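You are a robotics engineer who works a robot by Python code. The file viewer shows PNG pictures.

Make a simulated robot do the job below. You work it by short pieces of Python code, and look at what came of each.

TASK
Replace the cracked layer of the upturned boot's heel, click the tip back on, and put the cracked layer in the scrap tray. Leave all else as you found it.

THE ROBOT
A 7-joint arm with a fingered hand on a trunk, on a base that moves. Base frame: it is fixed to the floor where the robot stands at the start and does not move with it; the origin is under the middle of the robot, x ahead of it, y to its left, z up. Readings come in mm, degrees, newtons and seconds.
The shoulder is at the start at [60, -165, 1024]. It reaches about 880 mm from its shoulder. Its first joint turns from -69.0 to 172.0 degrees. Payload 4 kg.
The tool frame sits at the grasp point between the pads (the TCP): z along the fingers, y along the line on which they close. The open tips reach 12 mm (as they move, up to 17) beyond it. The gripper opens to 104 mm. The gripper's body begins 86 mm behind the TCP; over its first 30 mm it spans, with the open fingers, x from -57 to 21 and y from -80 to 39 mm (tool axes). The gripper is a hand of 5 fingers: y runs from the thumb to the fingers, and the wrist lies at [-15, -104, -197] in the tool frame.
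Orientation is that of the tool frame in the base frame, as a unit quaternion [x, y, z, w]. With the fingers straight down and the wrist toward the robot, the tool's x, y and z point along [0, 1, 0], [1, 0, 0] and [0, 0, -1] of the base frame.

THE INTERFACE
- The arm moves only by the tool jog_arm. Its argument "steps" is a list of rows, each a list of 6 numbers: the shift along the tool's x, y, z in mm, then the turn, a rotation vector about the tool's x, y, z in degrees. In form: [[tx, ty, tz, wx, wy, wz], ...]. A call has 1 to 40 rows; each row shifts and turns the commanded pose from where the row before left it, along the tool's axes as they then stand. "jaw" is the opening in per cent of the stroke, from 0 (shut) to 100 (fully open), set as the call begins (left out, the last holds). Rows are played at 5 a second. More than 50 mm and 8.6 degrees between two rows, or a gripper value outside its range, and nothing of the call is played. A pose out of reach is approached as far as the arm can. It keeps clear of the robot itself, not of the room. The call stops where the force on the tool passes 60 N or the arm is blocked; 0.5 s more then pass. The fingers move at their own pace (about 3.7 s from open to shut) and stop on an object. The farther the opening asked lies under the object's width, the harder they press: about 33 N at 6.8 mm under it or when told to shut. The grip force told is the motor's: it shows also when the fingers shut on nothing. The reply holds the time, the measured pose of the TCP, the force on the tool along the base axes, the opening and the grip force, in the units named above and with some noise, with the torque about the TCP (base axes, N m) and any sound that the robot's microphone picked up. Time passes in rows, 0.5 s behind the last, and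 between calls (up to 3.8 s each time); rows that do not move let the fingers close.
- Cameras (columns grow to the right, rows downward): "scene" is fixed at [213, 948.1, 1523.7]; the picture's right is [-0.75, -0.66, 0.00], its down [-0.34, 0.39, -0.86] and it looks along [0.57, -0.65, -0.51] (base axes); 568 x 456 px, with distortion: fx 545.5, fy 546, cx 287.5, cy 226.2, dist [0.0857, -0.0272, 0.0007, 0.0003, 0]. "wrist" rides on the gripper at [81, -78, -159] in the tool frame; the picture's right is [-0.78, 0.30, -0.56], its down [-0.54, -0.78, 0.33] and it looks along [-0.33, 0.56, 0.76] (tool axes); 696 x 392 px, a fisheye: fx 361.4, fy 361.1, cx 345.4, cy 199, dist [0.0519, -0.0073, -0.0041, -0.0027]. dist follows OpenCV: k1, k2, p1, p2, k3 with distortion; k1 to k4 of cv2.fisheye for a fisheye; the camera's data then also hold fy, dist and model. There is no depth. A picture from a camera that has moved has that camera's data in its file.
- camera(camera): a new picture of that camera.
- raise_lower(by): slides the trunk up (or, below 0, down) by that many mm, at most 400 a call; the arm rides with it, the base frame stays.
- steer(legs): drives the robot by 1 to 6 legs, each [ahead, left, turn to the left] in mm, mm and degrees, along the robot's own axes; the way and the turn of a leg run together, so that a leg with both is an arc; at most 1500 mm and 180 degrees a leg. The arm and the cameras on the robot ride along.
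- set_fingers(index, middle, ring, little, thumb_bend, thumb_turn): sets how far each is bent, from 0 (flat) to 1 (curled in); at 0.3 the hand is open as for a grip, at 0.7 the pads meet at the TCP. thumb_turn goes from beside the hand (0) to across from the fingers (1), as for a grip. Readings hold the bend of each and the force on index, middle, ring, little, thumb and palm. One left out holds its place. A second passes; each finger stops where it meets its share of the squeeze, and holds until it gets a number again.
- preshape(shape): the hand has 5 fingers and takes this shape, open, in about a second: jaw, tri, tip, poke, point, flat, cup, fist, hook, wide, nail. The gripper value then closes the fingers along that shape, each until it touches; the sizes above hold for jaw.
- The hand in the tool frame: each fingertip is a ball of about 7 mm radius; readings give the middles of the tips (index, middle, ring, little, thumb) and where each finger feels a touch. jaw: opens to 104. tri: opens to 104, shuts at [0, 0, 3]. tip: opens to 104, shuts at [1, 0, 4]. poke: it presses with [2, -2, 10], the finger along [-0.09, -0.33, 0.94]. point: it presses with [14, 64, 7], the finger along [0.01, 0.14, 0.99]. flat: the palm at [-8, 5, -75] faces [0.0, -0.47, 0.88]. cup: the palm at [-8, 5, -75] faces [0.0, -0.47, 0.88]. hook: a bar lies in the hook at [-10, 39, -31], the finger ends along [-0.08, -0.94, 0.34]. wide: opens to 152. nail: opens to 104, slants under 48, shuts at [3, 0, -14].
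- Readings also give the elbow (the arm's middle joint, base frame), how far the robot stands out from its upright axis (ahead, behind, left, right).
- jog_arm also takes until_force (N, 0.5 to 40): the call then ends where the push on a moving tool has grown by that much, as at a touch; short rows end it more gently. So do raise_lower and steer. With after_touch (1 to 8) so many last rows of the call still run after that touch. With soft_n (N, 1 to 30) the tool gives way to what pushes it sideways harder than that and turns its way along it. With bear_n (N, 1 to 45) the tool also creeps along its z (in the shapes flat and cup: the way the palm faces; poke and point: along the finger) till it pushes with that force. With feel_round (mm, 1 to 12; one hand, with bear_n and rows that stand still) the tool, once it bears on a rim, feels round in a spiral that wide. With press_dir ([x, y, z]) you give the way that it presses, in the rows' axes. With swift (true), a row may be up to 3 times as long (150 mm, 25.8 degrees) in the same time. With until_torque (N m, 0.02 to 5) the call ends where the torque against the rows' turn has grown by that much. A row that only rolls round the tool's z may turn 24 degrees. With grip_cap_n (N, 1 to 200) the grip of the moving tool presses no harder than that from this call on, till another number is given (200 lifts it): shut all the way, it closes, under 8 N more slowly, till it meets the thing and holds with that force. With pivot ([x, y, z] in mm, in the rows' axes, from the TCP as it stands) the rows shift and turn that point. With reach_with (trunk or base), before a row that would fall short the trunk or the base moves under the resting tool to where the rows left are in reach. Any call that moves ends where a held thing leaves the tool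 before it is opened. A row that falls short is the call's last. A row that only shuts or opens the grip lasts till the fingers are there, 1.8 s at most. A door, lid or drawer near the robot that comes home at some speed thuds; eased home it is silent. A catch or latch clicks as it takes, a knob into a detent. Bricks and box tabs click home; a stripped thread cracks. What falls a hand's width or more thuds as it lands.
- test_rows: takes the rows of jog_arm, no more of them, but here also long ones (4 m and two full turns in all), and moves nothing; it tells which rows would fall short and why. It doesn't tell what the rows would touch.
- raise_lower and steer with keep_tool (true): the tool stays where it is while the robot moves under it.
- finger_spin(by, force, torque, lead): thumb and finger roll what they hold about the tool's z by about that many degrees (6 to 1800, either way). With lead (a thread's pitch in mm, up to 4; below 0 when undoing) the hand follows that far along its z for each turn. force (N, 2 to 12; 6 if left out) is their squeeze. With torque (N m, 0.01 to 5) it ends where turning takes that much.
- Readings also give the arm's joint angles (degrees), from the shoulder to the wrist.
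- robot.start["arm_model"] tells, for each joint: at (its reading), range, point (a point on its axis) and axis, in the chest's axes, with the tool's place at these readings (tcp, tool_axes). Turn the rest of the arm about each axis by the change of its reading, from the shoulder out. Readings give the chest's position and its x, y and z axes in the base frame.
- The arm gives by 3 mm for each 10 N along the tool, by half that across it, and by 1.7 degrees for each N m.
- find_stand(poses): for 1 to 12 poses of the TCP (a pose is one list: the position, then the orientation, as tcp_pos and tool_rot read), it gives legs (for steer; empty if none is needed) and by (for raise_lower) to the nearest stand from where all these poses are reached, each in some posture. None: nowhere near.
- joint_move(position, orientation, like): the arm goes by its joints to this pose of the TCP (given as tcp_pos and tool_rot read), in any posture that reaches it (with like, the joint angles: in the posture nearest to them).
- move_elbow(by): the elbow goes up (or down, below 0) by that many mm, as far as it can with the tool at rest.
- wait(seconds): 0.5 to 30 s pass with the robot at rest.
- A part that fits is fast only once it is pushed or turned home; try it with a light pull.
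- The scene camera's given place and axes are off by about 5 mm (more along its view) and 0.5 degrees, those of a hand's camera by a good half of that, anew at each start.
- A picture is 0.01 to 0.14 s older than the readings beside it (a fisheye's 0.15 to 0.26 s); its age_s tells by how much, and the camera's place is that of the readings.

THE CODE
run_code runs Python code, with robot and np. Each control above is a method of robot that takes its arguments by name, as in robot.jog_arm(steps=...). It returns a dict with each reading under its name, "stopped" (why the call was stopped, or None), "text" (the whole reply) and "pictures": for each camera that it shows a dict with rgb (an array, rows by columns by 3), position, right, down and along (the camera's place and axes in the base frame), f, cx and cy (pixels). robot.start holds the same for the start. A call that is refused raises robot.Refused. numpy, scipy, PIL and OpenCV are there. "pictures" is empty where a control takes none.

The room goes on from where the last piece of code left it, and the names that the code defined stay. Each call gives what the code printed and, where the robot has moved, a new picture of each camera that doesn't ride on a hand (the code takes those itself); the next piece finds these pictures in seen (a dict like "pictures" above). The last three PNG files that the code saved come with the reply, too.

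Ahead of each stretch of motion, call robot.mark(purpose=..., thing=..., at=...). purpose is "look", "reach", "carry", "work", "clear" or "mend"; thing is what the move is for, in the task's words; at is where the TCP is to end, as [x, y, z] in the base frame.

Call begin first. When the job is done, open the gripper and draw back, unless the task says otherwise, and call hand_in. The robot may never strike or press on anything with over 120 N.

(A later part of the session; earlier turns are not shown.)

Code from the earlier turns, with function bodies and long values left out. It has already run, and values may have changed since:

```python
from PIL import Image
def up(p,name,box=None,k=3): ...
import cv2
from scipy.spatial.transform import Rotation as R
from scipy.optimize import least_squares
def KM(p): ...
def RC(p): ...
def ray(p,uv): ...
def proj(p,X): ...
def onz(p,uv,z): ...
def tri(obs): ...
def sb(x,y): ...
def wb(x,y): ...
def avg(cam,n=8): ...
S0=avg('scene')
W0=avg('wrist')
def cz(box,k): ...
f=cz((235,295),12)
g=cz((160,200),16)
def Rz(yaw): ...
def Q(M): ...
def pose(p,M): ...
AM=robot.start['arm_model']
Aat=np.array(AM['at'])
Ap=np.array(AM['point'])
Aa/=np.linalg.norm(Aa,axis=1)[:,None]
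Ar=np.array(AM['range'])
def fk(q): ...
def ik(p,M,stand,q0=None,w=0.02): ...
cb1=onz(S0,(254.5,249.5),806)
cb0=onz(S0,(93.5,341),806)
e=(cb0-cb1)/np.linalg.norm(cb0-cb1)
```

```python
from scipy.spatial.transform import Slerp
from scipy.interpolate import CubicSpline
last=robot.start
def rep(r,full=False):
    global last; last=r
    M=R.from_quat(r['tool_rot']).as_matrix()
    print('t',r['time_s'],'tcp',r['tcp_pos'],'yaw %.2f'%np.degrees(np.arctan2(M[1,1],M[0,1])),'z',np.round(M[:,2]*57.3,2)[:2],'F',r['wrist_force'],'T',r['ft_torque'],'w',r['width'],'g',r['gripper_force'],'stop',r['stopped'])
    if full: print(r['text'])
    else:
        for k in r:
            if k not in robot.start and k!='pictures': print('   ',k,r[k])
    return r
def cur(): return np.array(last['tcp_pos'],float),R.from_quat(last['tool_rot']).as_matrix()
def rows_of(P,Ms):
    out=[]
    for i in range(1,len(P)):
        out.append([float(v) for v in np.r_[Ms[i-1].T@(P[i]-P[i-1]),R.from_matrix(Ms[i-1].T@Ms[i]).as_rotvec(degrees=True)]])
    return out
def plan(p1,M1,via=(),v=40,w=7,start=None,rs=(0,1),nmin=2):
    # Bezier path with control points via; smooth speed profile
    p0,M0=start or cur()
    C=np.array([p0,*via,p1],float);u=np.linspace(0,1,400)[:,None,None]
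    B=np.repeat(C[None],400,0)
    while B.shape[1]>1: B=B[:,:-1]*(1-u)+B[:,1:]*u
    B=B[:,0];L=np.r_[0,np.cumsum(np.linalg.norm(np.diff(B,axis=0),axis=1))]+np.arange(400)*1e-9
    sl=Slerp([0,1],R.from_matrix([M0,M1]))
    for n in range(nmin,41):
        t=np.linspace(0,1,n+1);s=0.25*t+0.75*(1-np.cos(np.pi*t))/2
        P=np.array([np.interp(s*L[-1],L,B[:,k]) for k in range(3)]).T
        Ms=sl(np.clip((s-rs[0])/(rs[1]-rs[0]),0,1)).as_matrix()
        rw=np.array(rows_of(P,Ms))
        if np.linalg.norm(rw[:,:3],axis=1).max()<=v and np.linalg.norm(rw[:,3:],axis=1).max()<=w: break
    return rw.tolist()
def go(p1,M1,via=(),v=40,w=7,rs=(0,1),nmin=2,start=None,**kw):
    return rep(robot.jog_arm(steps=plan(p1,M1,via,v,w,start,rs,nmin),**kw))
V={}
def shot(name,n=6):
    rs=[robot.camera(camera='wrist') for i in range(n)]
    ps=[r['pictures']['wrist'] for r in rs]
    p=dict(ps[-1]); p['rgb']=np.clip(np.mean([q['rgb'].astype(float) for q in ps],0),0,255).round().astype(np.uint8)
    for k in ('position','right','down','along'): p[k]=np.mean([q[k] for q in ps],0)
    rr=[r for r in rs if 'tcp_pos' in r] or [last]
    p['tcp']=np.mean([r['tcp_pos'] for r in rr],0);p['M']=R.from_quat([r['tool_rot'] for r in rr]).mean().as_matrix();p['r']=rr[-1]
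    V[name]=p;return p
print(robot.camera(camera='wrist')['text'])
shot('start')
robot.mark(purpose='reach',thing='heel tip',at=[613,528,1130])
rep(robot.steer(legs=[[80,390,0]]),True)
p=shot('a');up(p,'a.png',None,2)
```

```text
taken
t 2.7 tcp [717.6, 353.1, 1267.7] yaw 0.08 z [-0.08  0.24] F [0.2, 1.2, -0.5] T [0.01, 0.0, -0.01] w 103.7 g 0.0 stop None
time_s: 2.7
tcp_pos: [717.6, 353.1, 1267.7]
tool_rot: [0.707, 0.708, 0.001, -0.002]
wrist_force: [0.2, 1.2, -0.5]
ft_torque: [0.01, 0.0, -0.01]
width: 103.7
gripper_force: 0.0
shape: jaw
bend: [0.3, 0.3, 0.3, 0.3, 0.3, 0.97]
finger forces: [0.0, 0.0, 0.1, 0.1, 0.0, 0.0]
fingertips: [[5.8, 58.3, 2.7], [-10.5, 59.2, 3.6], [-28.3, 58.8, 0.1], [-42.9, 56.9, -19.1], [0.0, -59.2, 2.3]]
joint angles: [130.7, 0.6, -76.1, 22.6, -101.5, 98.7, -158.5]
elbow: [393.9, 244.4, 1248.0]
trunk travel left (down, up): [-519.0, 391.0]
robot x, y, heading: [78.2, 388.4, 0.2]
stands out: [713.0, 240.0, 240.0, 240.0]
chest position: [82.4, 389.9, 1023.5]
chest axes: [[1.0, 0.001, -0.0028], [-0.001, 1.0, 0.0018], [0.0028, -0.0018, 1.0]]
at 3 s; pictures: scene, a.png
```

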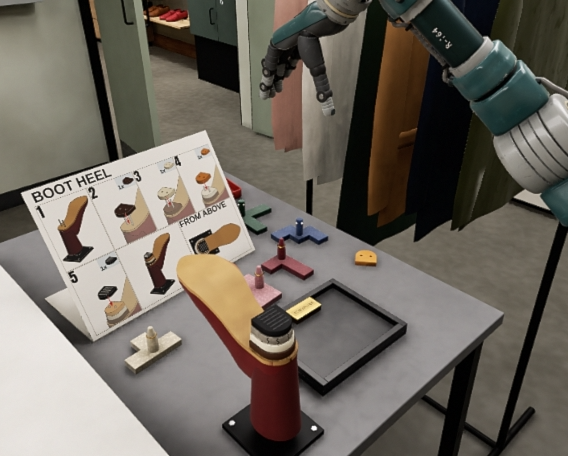

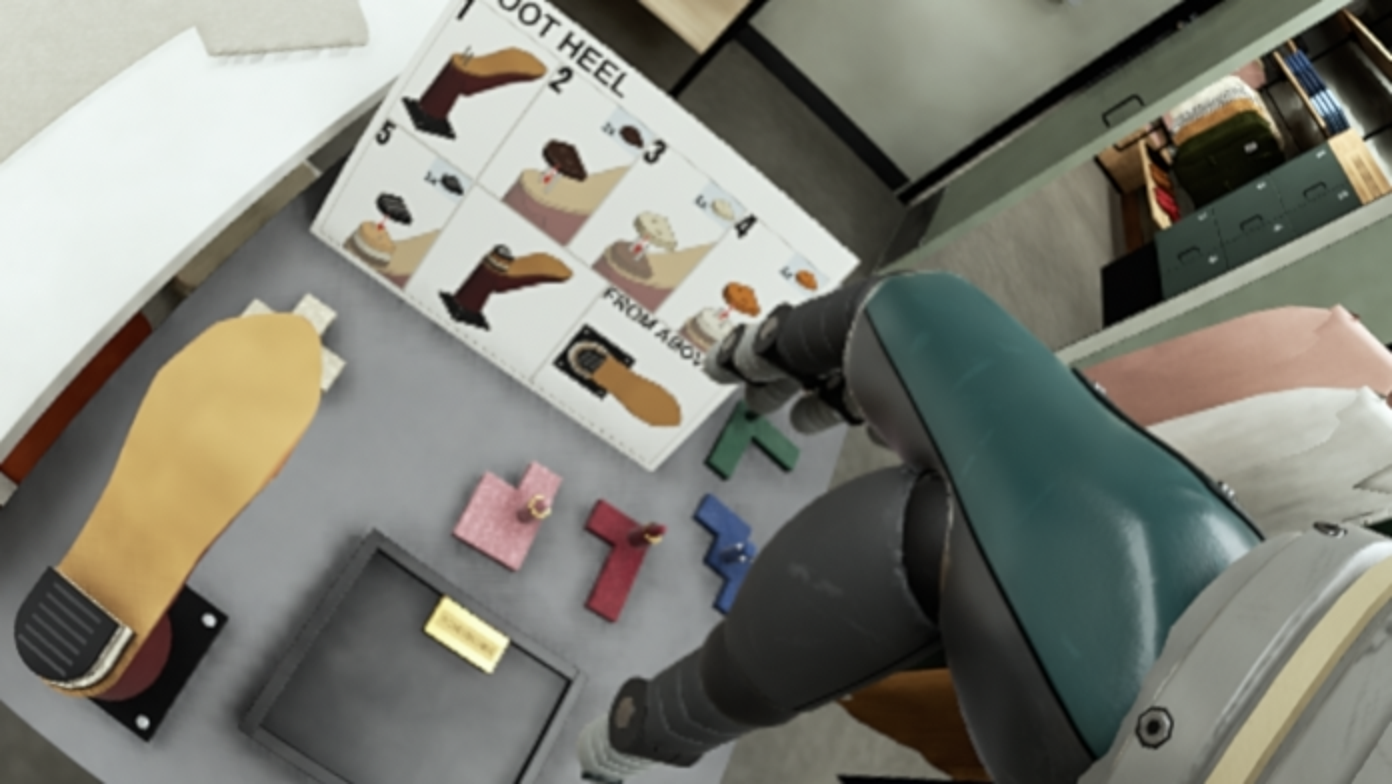

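```python
A=V['a']
up(A,'a.png',(0,270,90,360),11)
f=cz((235,295),12)
print(tri([(S0,f(198,295)),(A,wb(49,566))]))
print(tri([(S0,f(478,105)),(A,wb(115,622))]))
print(tri([(S0,sb(816,953)),(A,wb(143,722))]))
print('card',tri([(W0,wb(369,201)),(A,wb(652,471))]))
print('frame',tri([(W0,wb(238,368)),(A,wb(589,677))]))
print('cardtop',tri([(S0,(205.3,129.7)),(A,wb(860,262))]))
```

```text
(array([ 629.04,  546.63, 1031.63]), [array([1.6, 0.2]), array([-0.3, -2.3])])
(array([ 625.08,  503.  , 1034.76]), [array([1.9, 0.2]), array([-0.5, -2.8])])
(array([561.25, 486.69, 814.46]), [array([ 1.5, -0. ]), array([-0.4, -1.5])])
card (array([982.1 , 177.87, 808.34]), [array([-0.1,  0.1]), array([ 0.1, -0.1])])
frame (array([757.2 , 170.91, 829.47]), [array([-0.1,  0.1]), array([ 0.1, -0.1])])
cardtop (array([1145.17,  168.23, 1062.6 ]), [array([2. , 1.4]), array([ 0.5, -3. ])])
at 3 s; pictures: a.png
```

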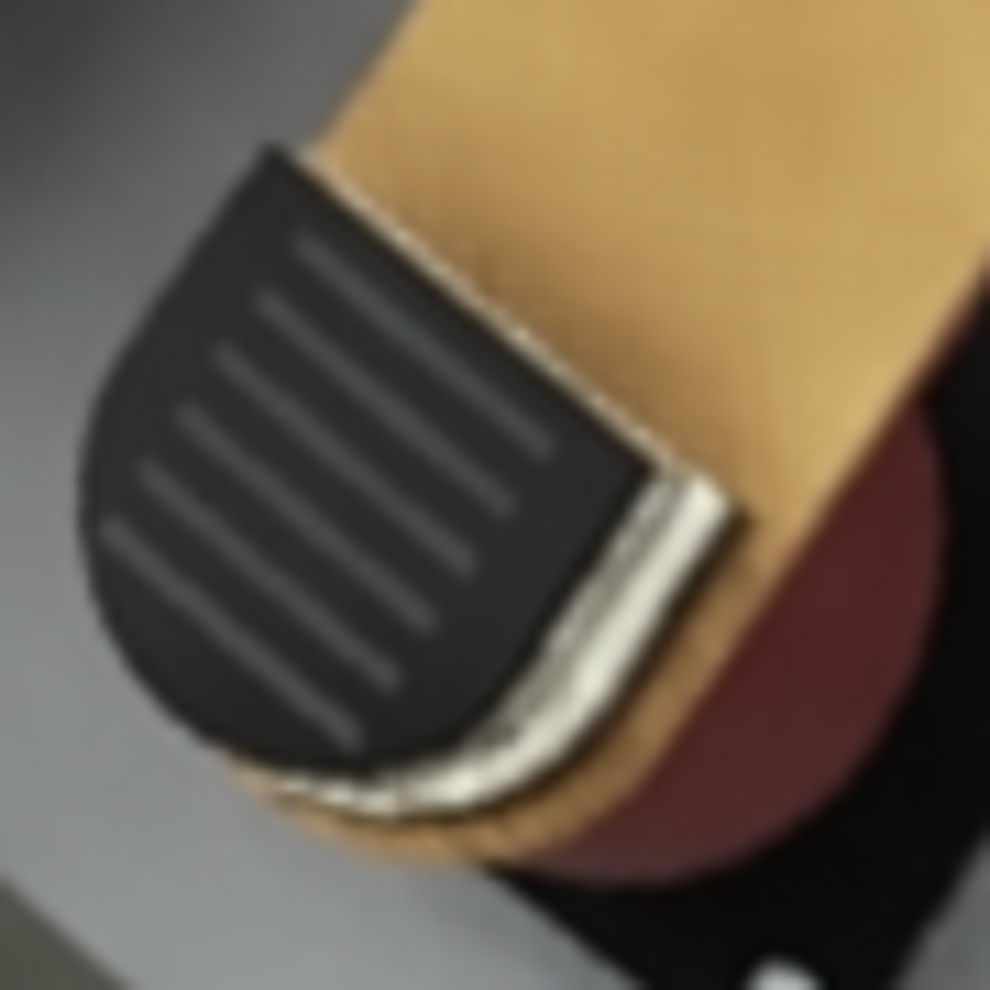

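```python
g=cz((0,270),11)
st=[((297,237),(553,455)),((258,292),(515,512)),((216,348),(476,574)),((178,408),(437,630)),((140,466),(398,690)),((102,523),(362,747))]
for a,b in st:
    a=onz(A,g(*a),1033);b=onz(A,g(*b),1033);print(a,b,np.degrees(np.arctan2(*(a-b)[[1,0]]))-90)
print(onz(A,g(272,143),1033),onz(A,g(640,455),1033))
robot.mark(purpose='reach',thing='heel tip',at=[604,526,1085])
rep(robot.preshape(shape='tri'))
r=go([604,526,1085],Rz(-2),via=[[610,520,1200]],jaw=68)
print(r['fingertips'],r['joint angles'],r['chest position'])
p=shot('b');up(p,'a.png',None,2)
```

```text
[ 621.85  538.4  1033.  ] [ 618.67  507.98 1033.  ] -5.975071856377838
[ 615.66  539.06 1033.  ] [ 612.41  508.56 1033.  ] -6.076301096254426
[ 609.22  539.96 1033.  ] [ 605.72  509.04 1033.  ] -6.465628665097981
[ 602.68  540.39 1033.  ] [ 599.46  509.82 1033.  ] -6.005262548150114
[ 596.27  540.97 1033.  ] [ 592.88  510.46 1033.  ] -6.329893992580125
[ 589.91  541.63 1033.  ] [ 586.67  511.04 1033.  ] -6.046115252414296
[ 627.53  544.84 1033.  ] [ 623.02  501.03 1033.  ]
t 3.6 tcp [717.1, 356.7, 1267.5] yaw 0.08 z [-0.08  0.08] F [0.9, 0.7, 0.0] T [-0.02, -0.01, 0.04] w 102.1 g 0.0 stop None
t 6.9 tcp [602.3, 525.3, 1085.5] yaw -2.11 z [0.01 0.32] F [-0.3, -0.8, 0.3] T [0.01, 0.02, -0.02] w 70.3 g 0.1 stop None
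    joints allow a turn about the tool's z of [70.0, -60.0]
[[8.7, 41.8, 3.9], [-8.8, 42.0, 5.0], [-25.5, -6.9, -54.5], [-35.4, -8.5, -62.3], [0.4, -43.2, 3.2]] [119.8, 6.1, -81.6, 82.2, -98.6, 97.6, -103.0] [83.0, 391.0, 1022.8]
at 7 s; pictures: scene, a.png
```

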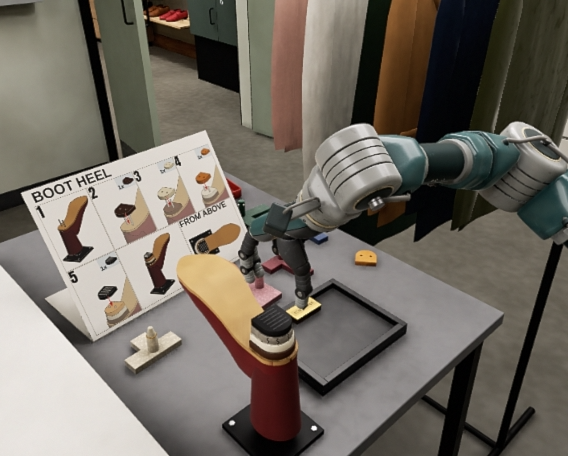

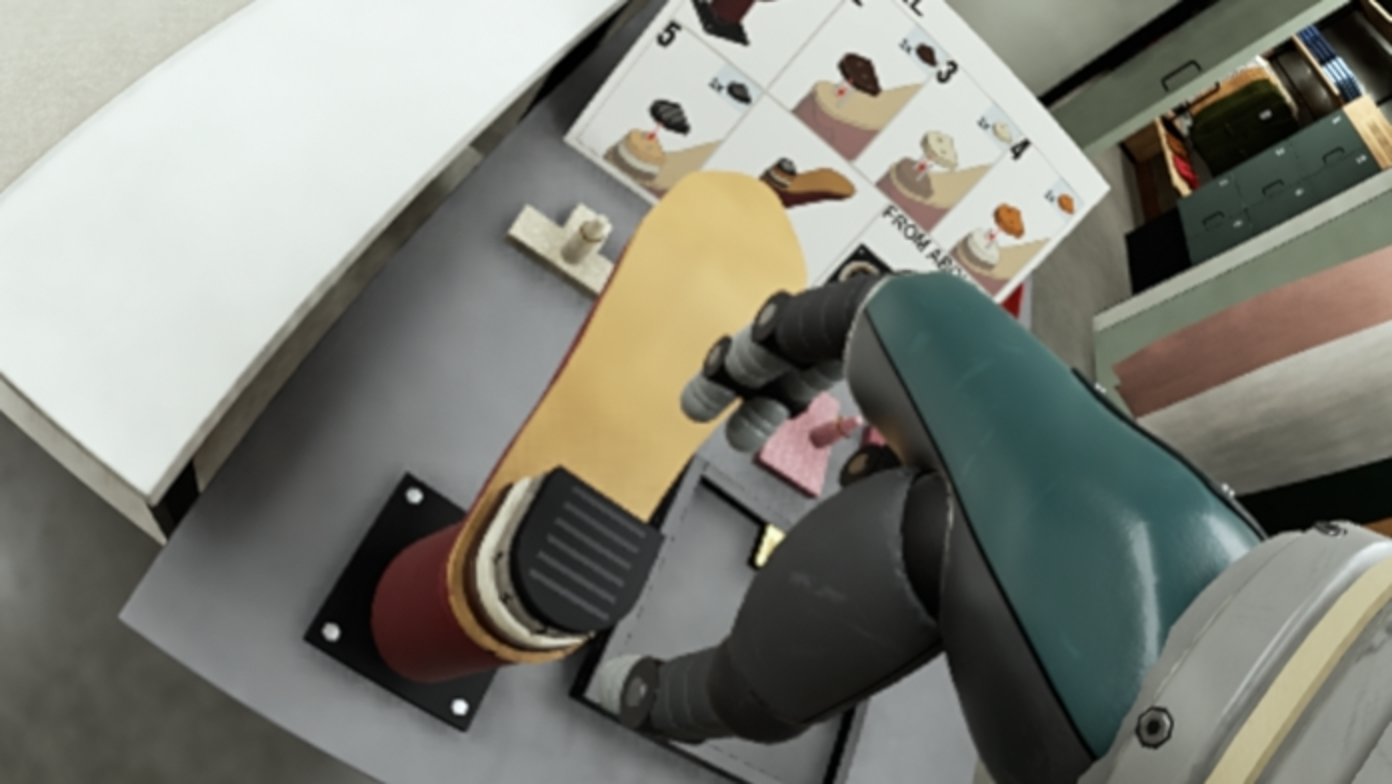

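```python
B=V['b']
up(B,'a.png',(215,220,345,370),8)
up(B,'b.png',(325,160,415,240),10)
S1=avg('scene');up(S1,'c.png',(225,240,325,370),9)
def fingpx(p):
    ft=np.array(p['r']['fingertips']);return proj(p,p['tcp']+ft@p['M'].T)
print(fingpx(B))
for k,p in V.items(): print(k,p['M'].T@(p['position']-p['tcp']),(p['M'].T@RC(p)).T.ravel()*100)
```

```text
[[346.13 197.38]
 [367.43 213.08]
 [447.31 280.28]
 [474.14 289.72]
 [308.6  340.41]]
start [  79.82  -79.42 -158.08] [-77.61  29.84 -55.55 -53.62 -77.6   33.23 -33.19  55.57  76.22]
a [  81.49  -79.41 -158.64] [-77.61  29.59 -55.69 -53.43 -77.76  33.14 -33.5   55.47  76.16]
b [  79.9   -77.47 -158.44] [-77.6   29.75 -55.62 -53.5  -77.75  33.06 -33.41  55.41  76.24]
at 7 s; pictures: a.png, b.png, c.png
```

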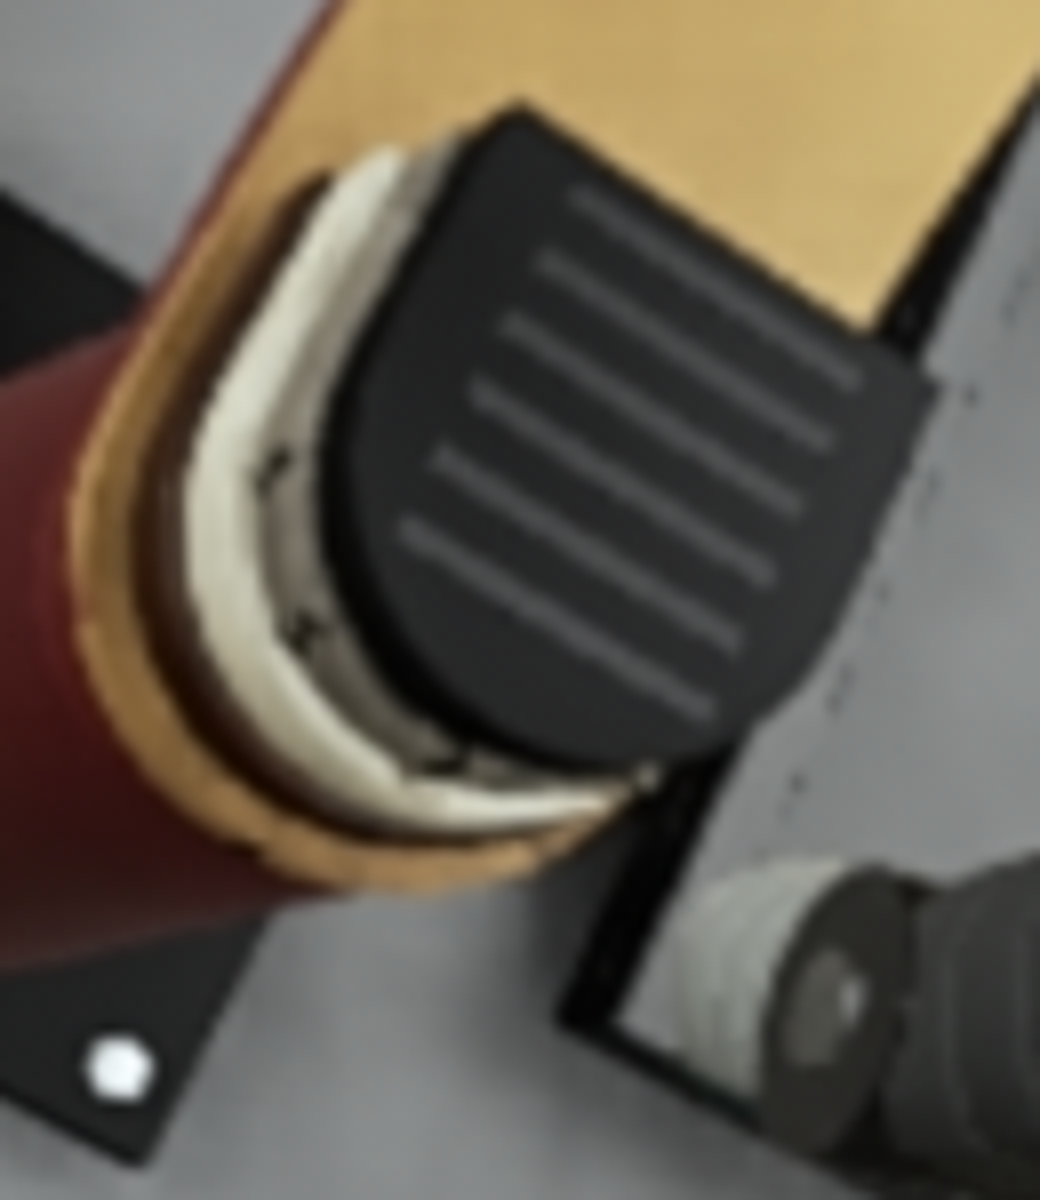

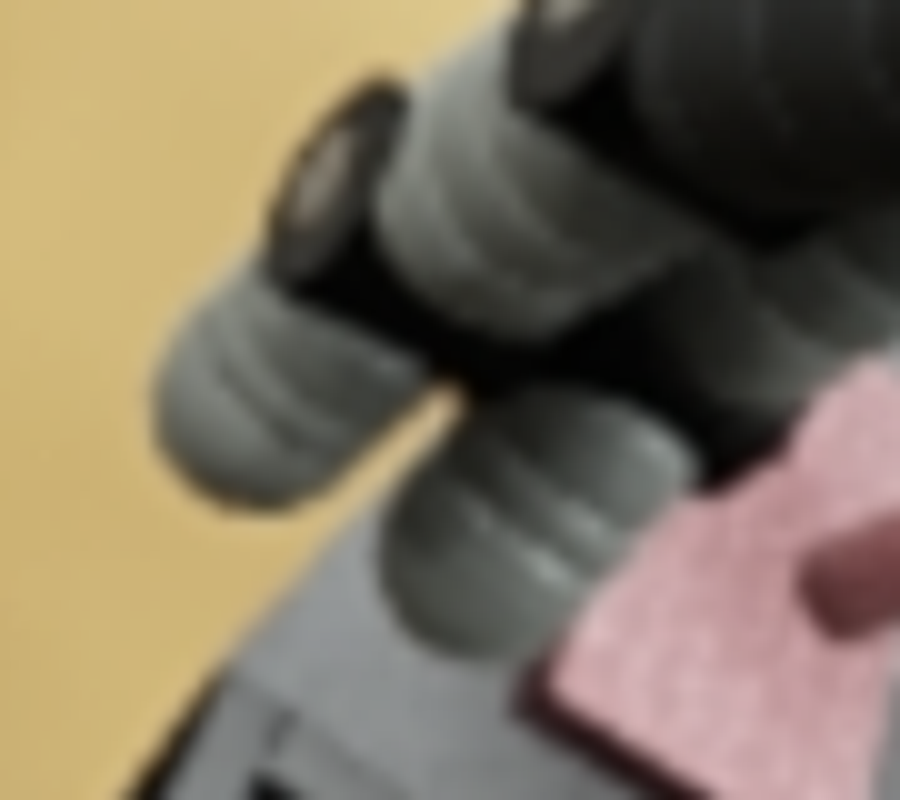

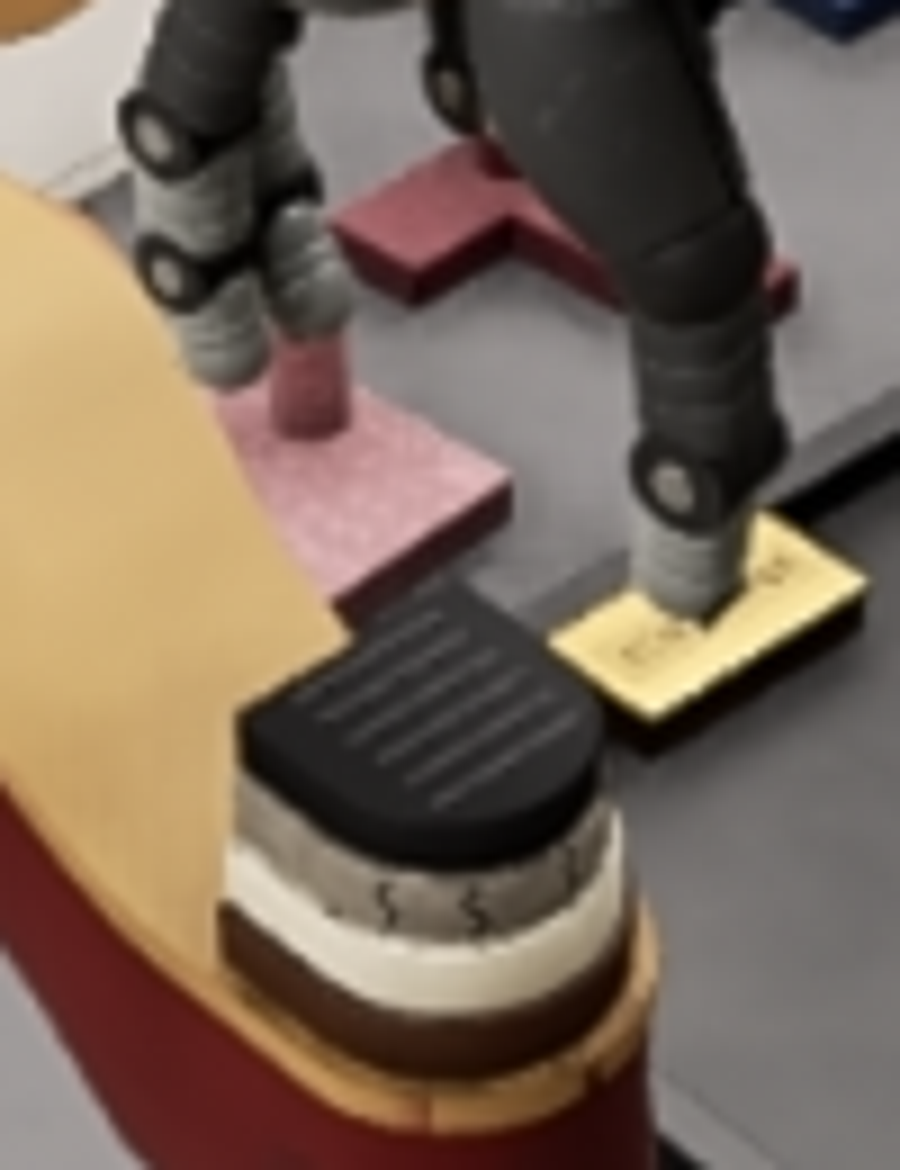

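```python
for i in range(3):
    r=robot.camera(camera='wrist');q=r['pictures']['wrist'];print(list(r.keys()),q['position'],q['along']*100)
def blob(p,uv,rad=4,dark=False):
    im=p['rgb'].astype(float).mean(2); 
    if dark: im=-im
    c=np.array(uv,float)
    yy,xx=np.mgrid[:im.shape[0],:im.shape[1]]
    for i in range(5):
        m=np.hypot(xx-c[0],yy-c[1])<=rad
        v=im[m];th=v.min()+0.45*(v.max()-v.min());w=np.clip(v-th,0,None)
        c=np.array([(xx[m]*w).sum(),(yy[m]*w).sum()])/w.sum()
    return c
def corner(p,uv,win=3):
    g=cv2.cvtColor(p['rgb'],cv2.COLOR_RGB2GRAY)
    c=cv2.cornerSubPix(g,np.array([[uv]],np.float32),(win,win),(-1,-1),(3,50,1e-3))[0,0]
    return c if np.linalg.norm(c-uv)<1.5 else np.array(uv)
gb=cz((215,220),8);ga=cz((0,270),11);gs=cz((235,295),12)
OBS={}
stB=[((573,192),(860,385)),((538,256),(833,445)),((503,318),(803,511)),((470,388),(775,580)),((435,457),(743,645)),((402,527),(714,716))]
stS=[((272,272),(466,155)),((308,302),(503,180)),((345,331),(541,207)),((384,358),(580,235)),((422,386),(616,263)),((461,415),(652,292))]
for i in range(6):
    for j in range(2): OBS['st%d%d'%(i,j)]={'a':ga(*st[i][j]),'b':gb(*stB[i][j]),'S':gs(*stS[i][j])}
OBS['tipL']={'a':ga(272,140),'b':gb(522,95),'S':gs(196,293)}
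OBS['boltNR']={'a':blob(A,wb(143,722),6),'b':blob(B,wb(460,707),7),'S':blob(S0,sb(816,953),5)}
OBS['boltFL']={'b':blob(B,wb(414,496),7),'S':blob(S0,sb(487,931),5)}
OBS['cardTR']={'a':wb(860,262),'b':wb(1110,187),'S':(205.3,129.7)}
OBS['cardBR']={'a':wb(652,471),'start':wb(369,201),'S':(254.7,249.6)}
OBS['cardBL']={'a':wb(309,230),'b':wb(564,136),'S':(93,341.2)}
OBS['hole1']={'start':blob(W0,wb(371,439),3,True),'S':blob(S0,sb(1005,262),2.5,True)}
OBS['hole2']={'start':blob(W0,wb(372,464),3,True),'S':blob(S0,sb(1043,265),2.5,True)}
OBS['frameFR']={'start':wb(238,368),'a':wb(589,677),'S':sb(890,353)}
OBS['frameFL']={'start':wb(64,206),'a':wb(375,529),'b':wb(694,455)}
OBS['goldNL']={'start':wb(82,294),'a':wb(425,628),'S':gs(748,302)}
OBS['goldFL']={'start':wb(110,266),'a':wb(447,596),'S':gs(610,197)}
OBS['wpeg']={'start':wb(40,34),'b':wb(598,226),'S':sb(161,548)}
# nominal mount
TC=np.array([80.6,-78.3,-158.6]); RCT=V['start']['M'].T@RC(V['start'])
def corr(p,x):
    q=dict(p);M=RC(p);q['position']=np.array(p['position'])+M@x[:3];M=M@R.from_rotvec(x[3:],degrees=True).as_matrix()
    q['right'],q['down'],q['along']=M.T;return q
gf=cz((325,160),10);gS=cz((225,240),9)
FOBS=[('b',0,gf(262,405),gS(222,343)),('b',1,gf(486,553),gS(310,292)),('b',4,None,gS(688,565))]
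def BA(show=True):
    names=list(OBS)
    def cam(k,x): return corr(S0,x[6:12]) if k=='S' else corr(V[k],x[:6])
    X0=[tri([(cam(k,np.zeros(12)),uv) for k,uv in OBS[n].items()])[0] for n in names]
    def res(x):
        cams={k:cam(k,x) for k in ['S']+list(V)};o=[]
        for i,n in enumerate(names):
            for k,uv in OBS[n].items(): o+=list((proj(cams[k],x[12+3*i:15+3*i])-uv)/0.4)
        for k,i,uw,us in FOBS:
            X=V[k]['tcp']+V[k]['M']@np.array(V[k]['r']['fingertips'][i])
            if uw is not None:o+=list((proj(cams[k],X)-uw)/1.0)
            if us is not None:o+=list((proj(cams['S'],X)-us)/1.0)
        return np.r_[o,x[:3]/3,x[3:6]/0.3,x[6:9]/5,x[9:12]/0.5]
    s=least_squares(res,np.r_[np.zeros(12),np.ravel(X0)],loss='soft_l1')
    P={n:s.x[12+3*i:15+3*i] for i,n in enumerate(names)}
    if show:
        print(s.x[:6],s.x[6:12],np.sqrt(np.mean(s.fun**2)),np.sqrt(np.diag(np.linalg.inv(s.jac.T@s.jac)))[:15]);print(s.fun[-22:-12])
    return s.x[:6],s.x[6:12],P
XW,XS,PT=BA()
for n in PT: print(n,PT[n])
```

```text
['stopped', 'text', 'taken', 'pictures'] [ 527.8  607.1 1244.4] [ 54.16 -34.99 -76.43]
['stopped', 'text', 'taken', 'pictures'] [ 527.8  607.1 1244.4] [ 54.16 -34.99 -76.43]
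['stopped', 'text', 'taken', 'pictures'] [ 527.8  607.1 1244.4] [ 54.16 -34.99 -76.43]
[-2.2  -0.05  0.94  0.38 -0.13  0.18] [ 1.69  5.4  -2.51  0.05 -0.    0.3 ] 1.1302649461061414 [0.79 0.74 2.43 0.17 0.18 0.04 2.12 2.82 3.16 0.2  0.15 0.13 1.41 1.18 1.99]
[-0.08 -0.2   0.66 -0.63 -1.17  0.69  0.07  0.16 -0.54 -1.61]
st00 [ 623.47  542.69 1029.32]
st01 [ 620.56  512.19 1029.07]
st10 [ 617.11  543.36 1028.9 ]
st11 [ 614.36  512.79 1029.1 ]
st20 [ 610.7  544.2 1029. ]
st21 [ 607.79  513.39 1028.97]
st30 [ 604.07  544.6  1029.  ]
st31 [ 601.17  513.89 1028.99]
st40 [ 597.58  545.16 1028.95]
st41 [ 594.81  514.68 1028.9 ]
st50 [ 591.14  545.65 1029.04]
st51 [ 588.31  515.09 1028.73]
tipL [ 629.44  549.67 1027.94]
boltNR [561.   490.41 809.48]
boltFL [664.47 567.62 810.76]
cardTR [1139.66  174.94 1064.43]
cardBR [986.22 183.89 806.9 ]
cardBL [1003.49  603.47  802.79]
hole1 [776.03  49.21 815.07]
hole2 [757.61  37.55 814.77]
frameFR [760.75 176.46 827.36]
frameFL [787.26 401.62 822.47]
goldNL [734.53 327.24 825.69]
goldFL [767.1  322.79 828.4 ]
wpeg [889.98 548.73 863.6 ]
at 7 s; pictures: none, as the robot has not moved
```

```python
from PIL import ImageDraw
def Dshape(h,f,n=16,b=None):
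    b=b or h
    t=np.linspace(np.pi/2,3*np.pi/2,n+1)
    return np.array([[f,h],*np.c_[b*np.cos(t),h*np.sin(t)],[f,-h],[f,h]])
def place(pts,c,yaw,z):
    c_,s_=np.cos(np.radians(yaw)),np.sin(np.radians(yaw));pts=np.array(pts,float)
    return np.c_[c[0]+pts[:,0]*c_-pts[:,1]*s_,c[1]+pts[:,0]*s_+pts[:,1]*c_,np.full(len(pts),z)]
def over(p,name,box,k,polys,gam=1.0):
    a=(255*(p['rgb']/255.)**gam).astype(np.uint8)
    im=Image.fromarray(a).crop(box);im=im.resize((im.width*k,im.height*k),Image.BICUBIC);d=ImageDraw.Draw(im)
    for X,col in polys:
        u=(np.atleast_2d(proj(p,X))-box[:2]+.5)*k-.5
        if len(u)==1: x,y=u[0];d.line([x-5,y,x+5,y],fill=col);d.line([x,y-5,x,y+5],fill=col)
        else: d.line([tuple(v) for v in u],fill=col)
    im.save(name)
HC=np.array([605.3,529.1]);HY=-5.3
pl=[(place(Dshape(22,22),HC,HY,1028.6),'red'),(place(Dshape(22,22),HC,HY,1018.6),'red'),(place(Dshape(24,22),HC,HY,1006.6),'cyan'),(place(Dshape(26,22),HC,HY,994.6),'lime'),(place(Dshape(28,22),HC,HY,982.6),'blue')]
over(corr(B,XW),'a.png',(215,220,345,345),9,pl,0.6)
over(corr(S0,XS),'b.png',(235,295,315,375),12,pl,0.6)
over(corr(A,XW),'c.png',(0,270,90,360),11,pl,0.6)
```

```text
at 7 s; pictures: a.png, b.png, c.png
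```

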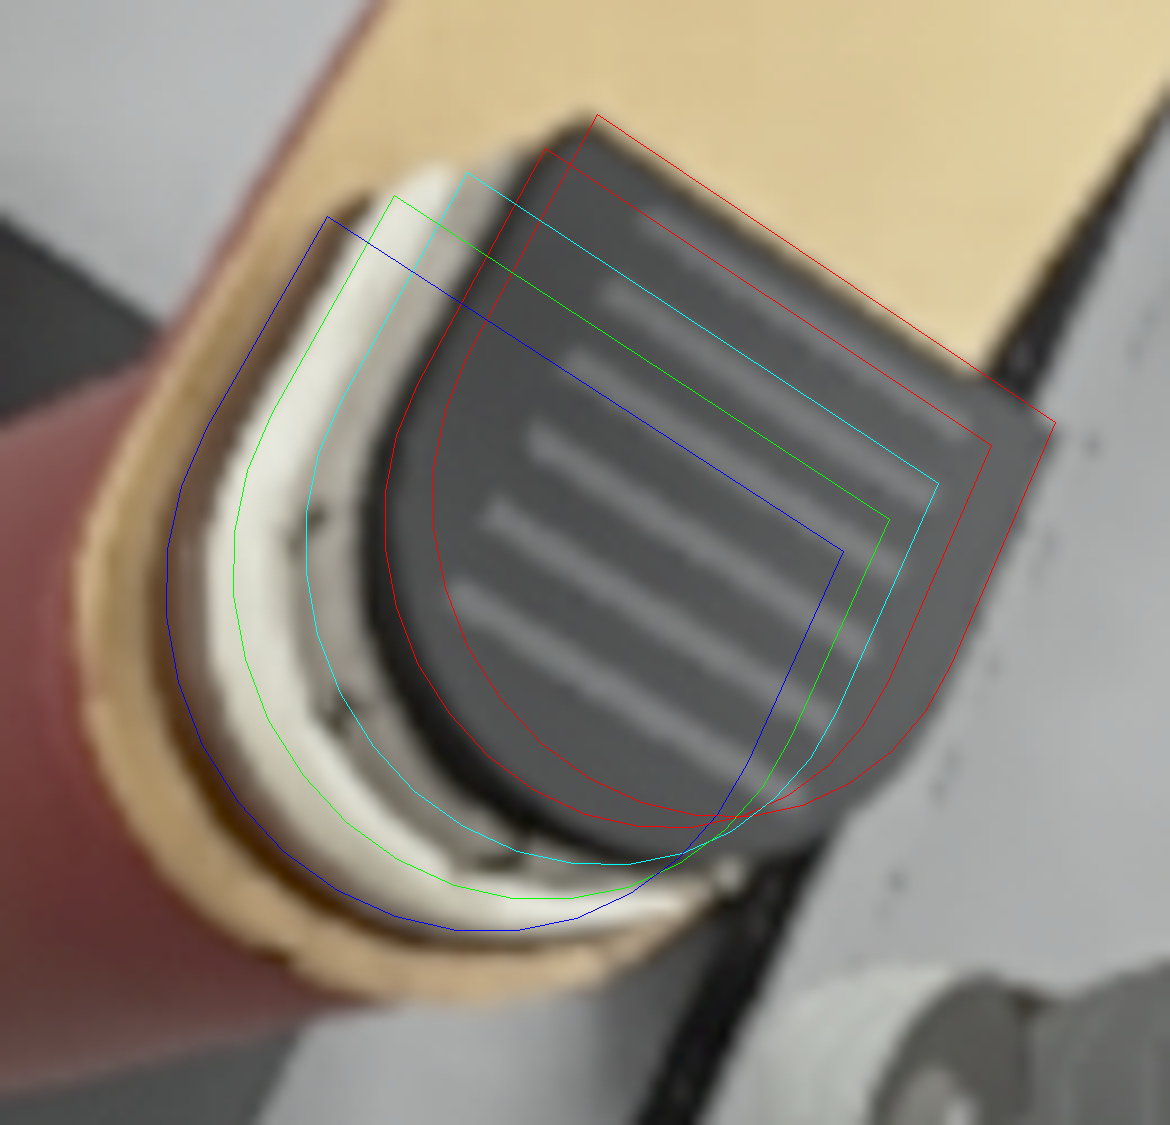

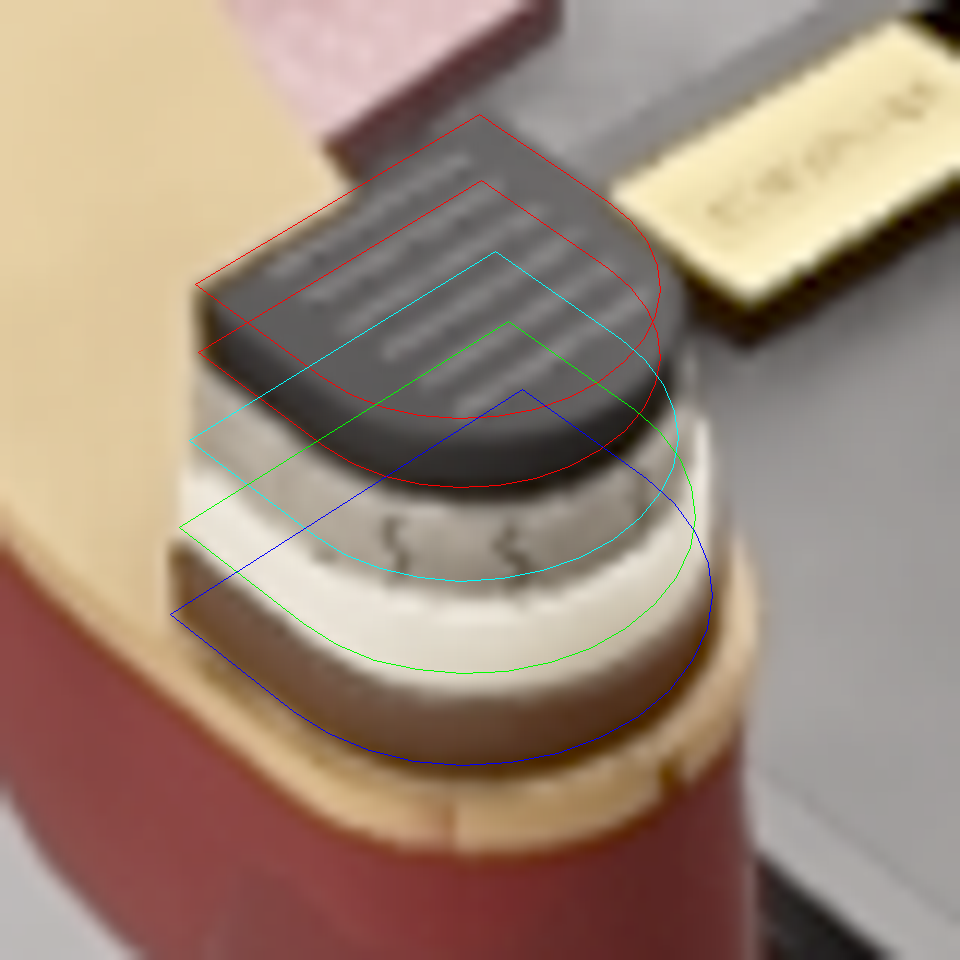

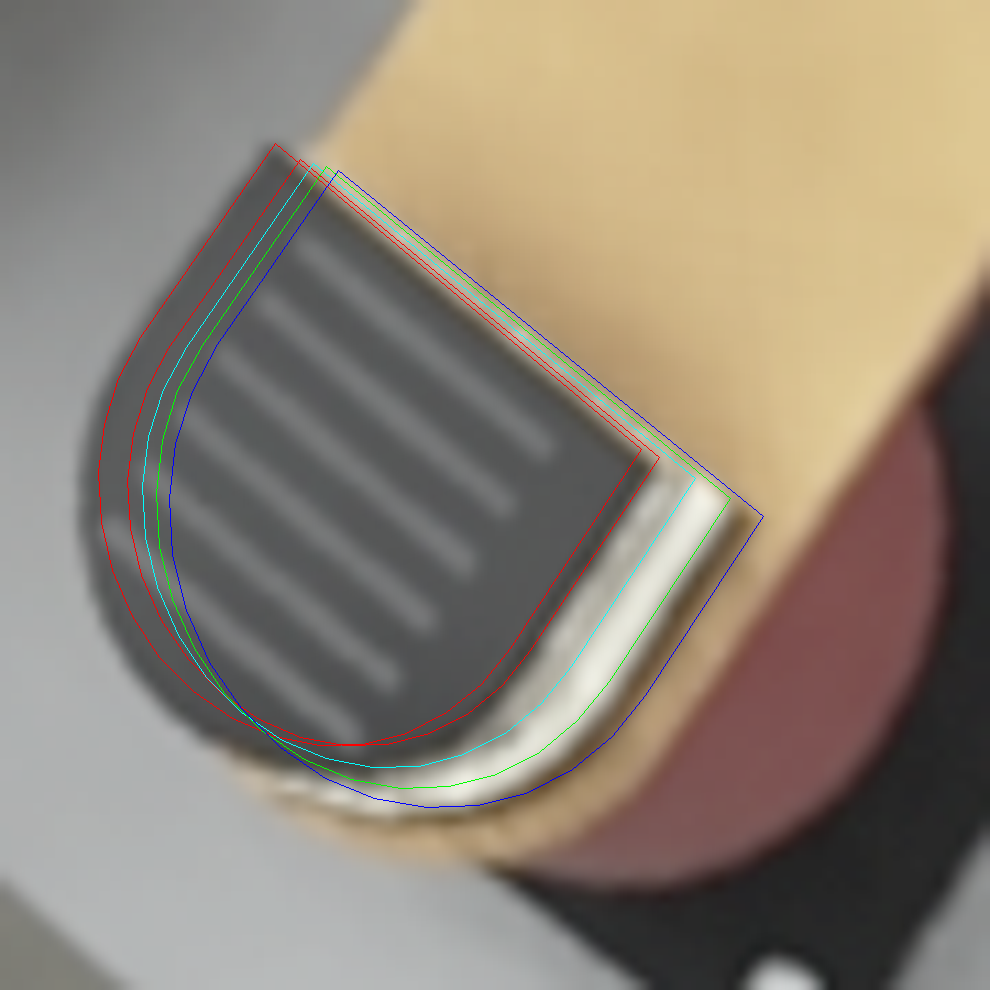

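```python
TC=np.array([80.7,-78.3,-158.6])
RCT=R.from_matrix([p['M'].T@RC(p) for p in V.values()]).mean().as_matrix()
def tool_of(p):
    M=RC(p)@RCT.T;return np.array(p['position'])-M@TC,M
def info(p):
    t,M=tool_of(p);print('cam->tcp',t,'yaw %.2f'%np.degrees(np.arctan2(M[1,1],M[0,1])),'z',M[:2,2]*57.3,'| mount',p['M'].T@(p['position']-p['tcp']))
info(B)
HC=np.array([602.8,529.4])
def heel(): return [(place(Dshape(23,24),HC,HY,1028.6),'red'),(place(Dshape(23,24),HC,HY,1018.6),'red'),(place(Dshape(24.3,24),HC,HY,1006.6),'cyan'),(place(Dshape(25.7,24),HC,HY,994.6),'lime'),(place(Dshape(27,24),HC,HY,982.6),'blue')]
G=np.array([603.6,529.3,1029.3])
robot.mark(purpose='reach',thing='heel tip',at=G.tolist())
r=go(G,Rz(HY),via=[[603.6,529.3,1060]],v=14,jaw=58,start=tool_of(B))
print(r['fingertips'],r['finger forces'])
p=shot('c');info(p);over(corr(p,XW),'a.png',(260,190,410,340),8,heel(),0.7)
S1=avg('scene');over(corr(S1,XS),'b.png',(225,280,325,375),11,heel(),0.7)
```

```text
cam->tcp [ 602.94  524.4  1085.3 ] yaw -2.12 z [-0.04  0.31] | mount [  79.9   -77.47 -158.44]
t 8.5 tcp [603.3, 529.0, 1028.7] yaw -5.27 z [ 0.07 -0.25] F [-0.8, -0.3, -0.5] T [0.0, -0.02, -0.01] w 59.3 g 0.0 stop None
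    joints allow a turn about the tool's z of [70.0, -70.0]
[[8.8, 36.2, 4.4], [-8.8, 37.9, 4.0], [-25.5, -6.9, -54.5], [-38.1, -8.7, -62.4], [0.0, -37.7, 2.7]] [0.0, 0.1, 0.0, 0.0, 0.0, 0.0]
cam->tcp [ 602.88  531.76 1030.25] yaw -5.35 z [ 0.16 -0.36] | mount [  83.8   -79.13 -159.88]
at 8 s; pictures: scene, a.png, b.png
```

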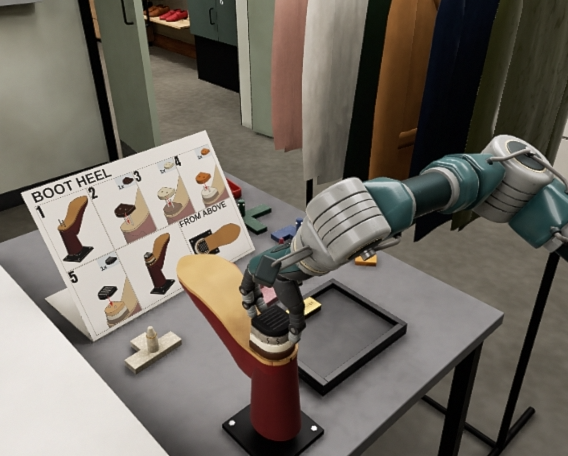

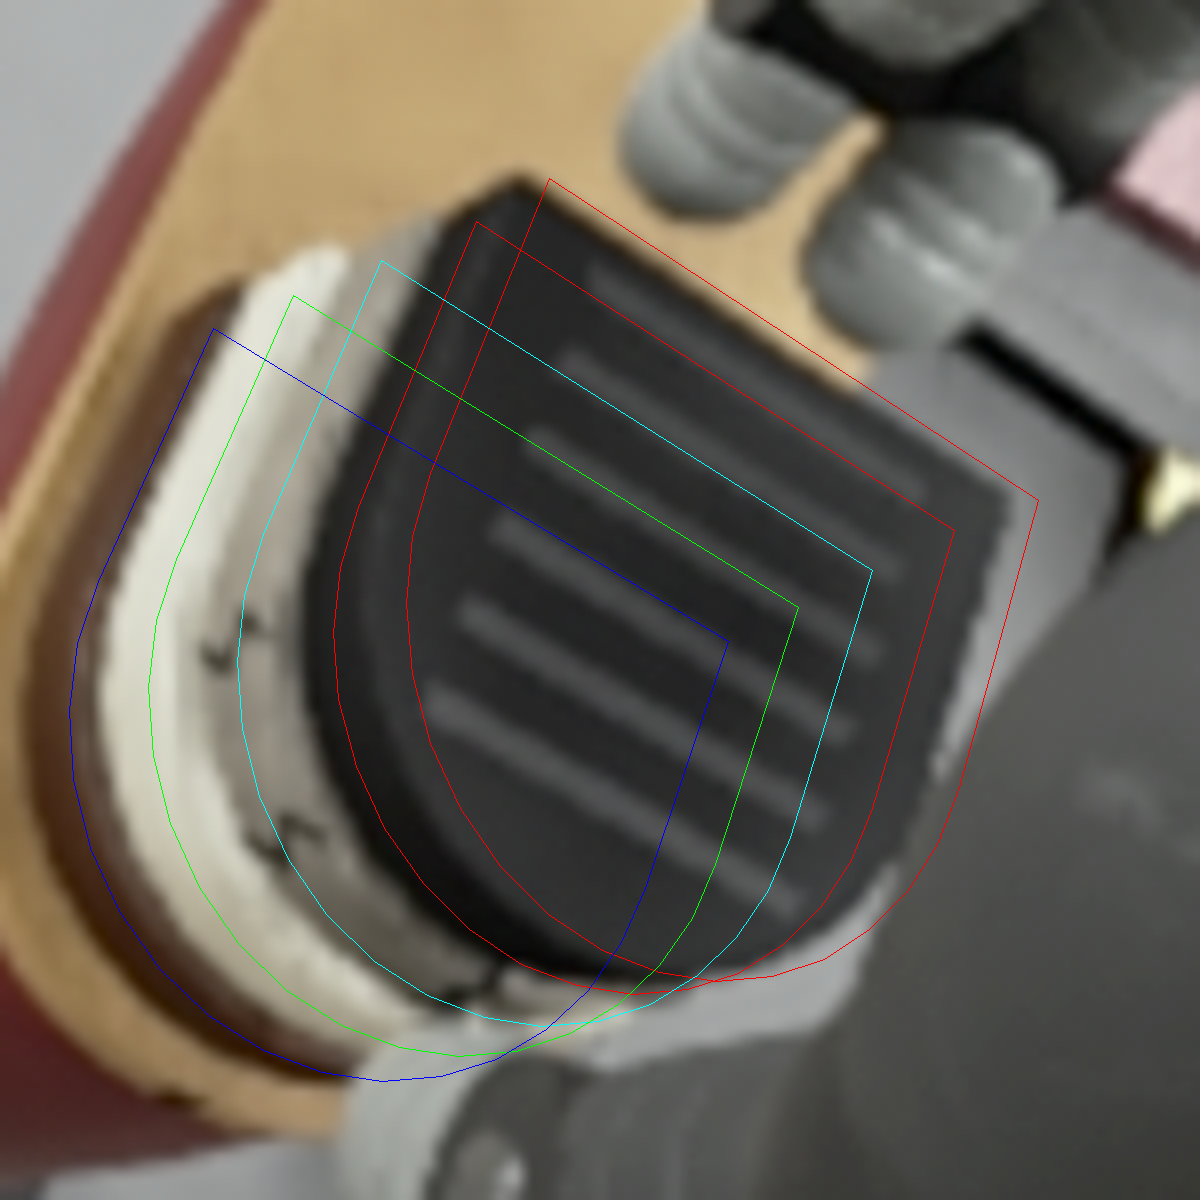

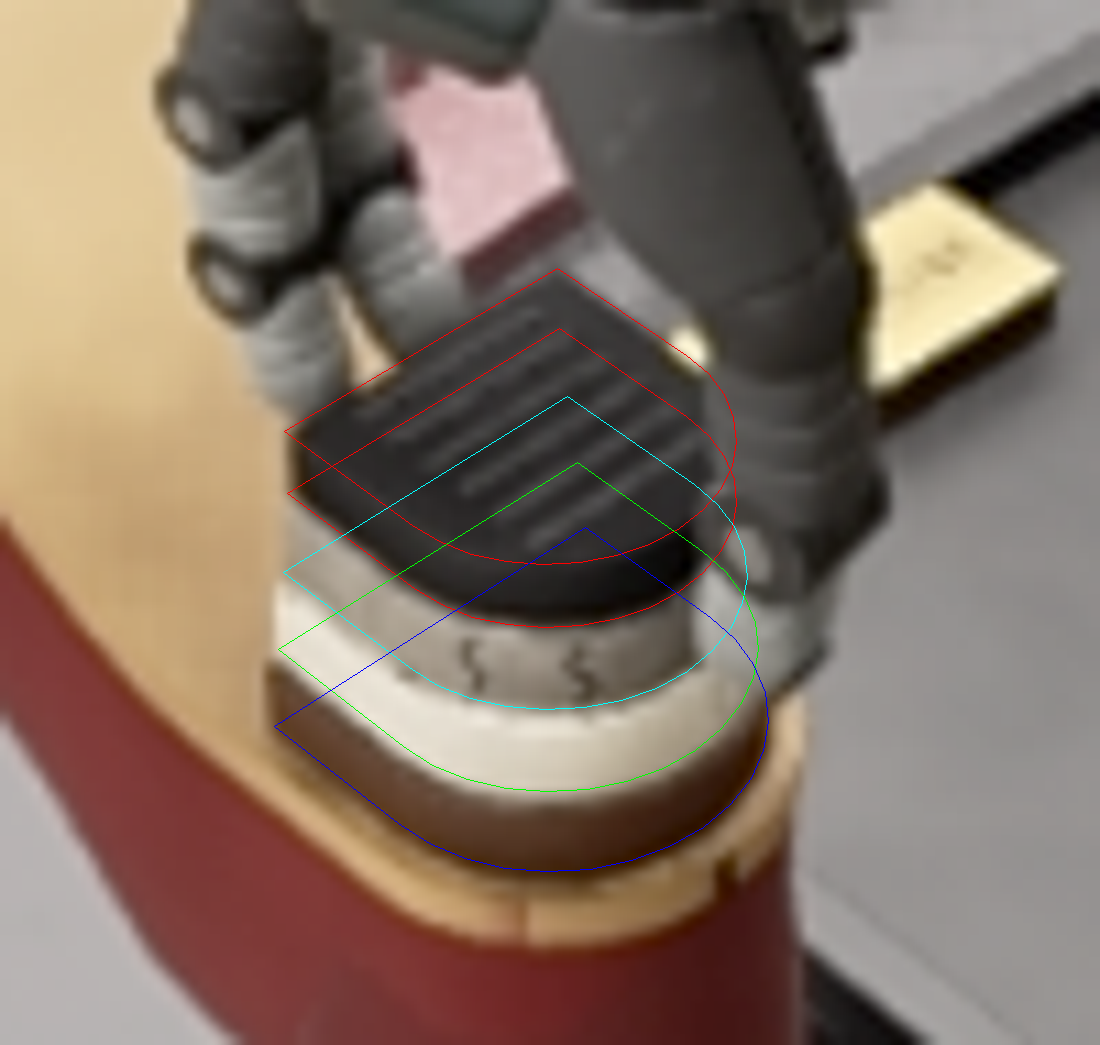

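```python
C=V['c'];gc=cz((260,190),8)
stC=[((591,268),(925,497)),((560,358),(901,578)),((528,435),(878,655)),((494,520),(852,735)),((460,606),(824,820)),((424,700),(797,908))]
for i in range(6):
    for j in range(2): OBS['st%d%d'%(i,j)]['c']=gc(*stC[i][j])
OBS['tipL']['c']=gc(520,170)
OBS['tipR']={'b':gb(942,380),'c':gc(1012,488),'S':gs(478,105)}
OBS['boltNL']={'b':blob(B,wb(331,632),7)}
up(C,'a.png',None,2)
print(FOBS[0], fingpx(corr(C,XW)))
```

```text
('b', 0, (350.75, 200.05), (249.22222222222223, 277.6666666666667)) [[350.83 209.91]
 [374.3  222.59]
 [456.39 283.83]
 [486.18 295.55]
 [323.97 334.37]]
at 8 s; pictures: a.png
```

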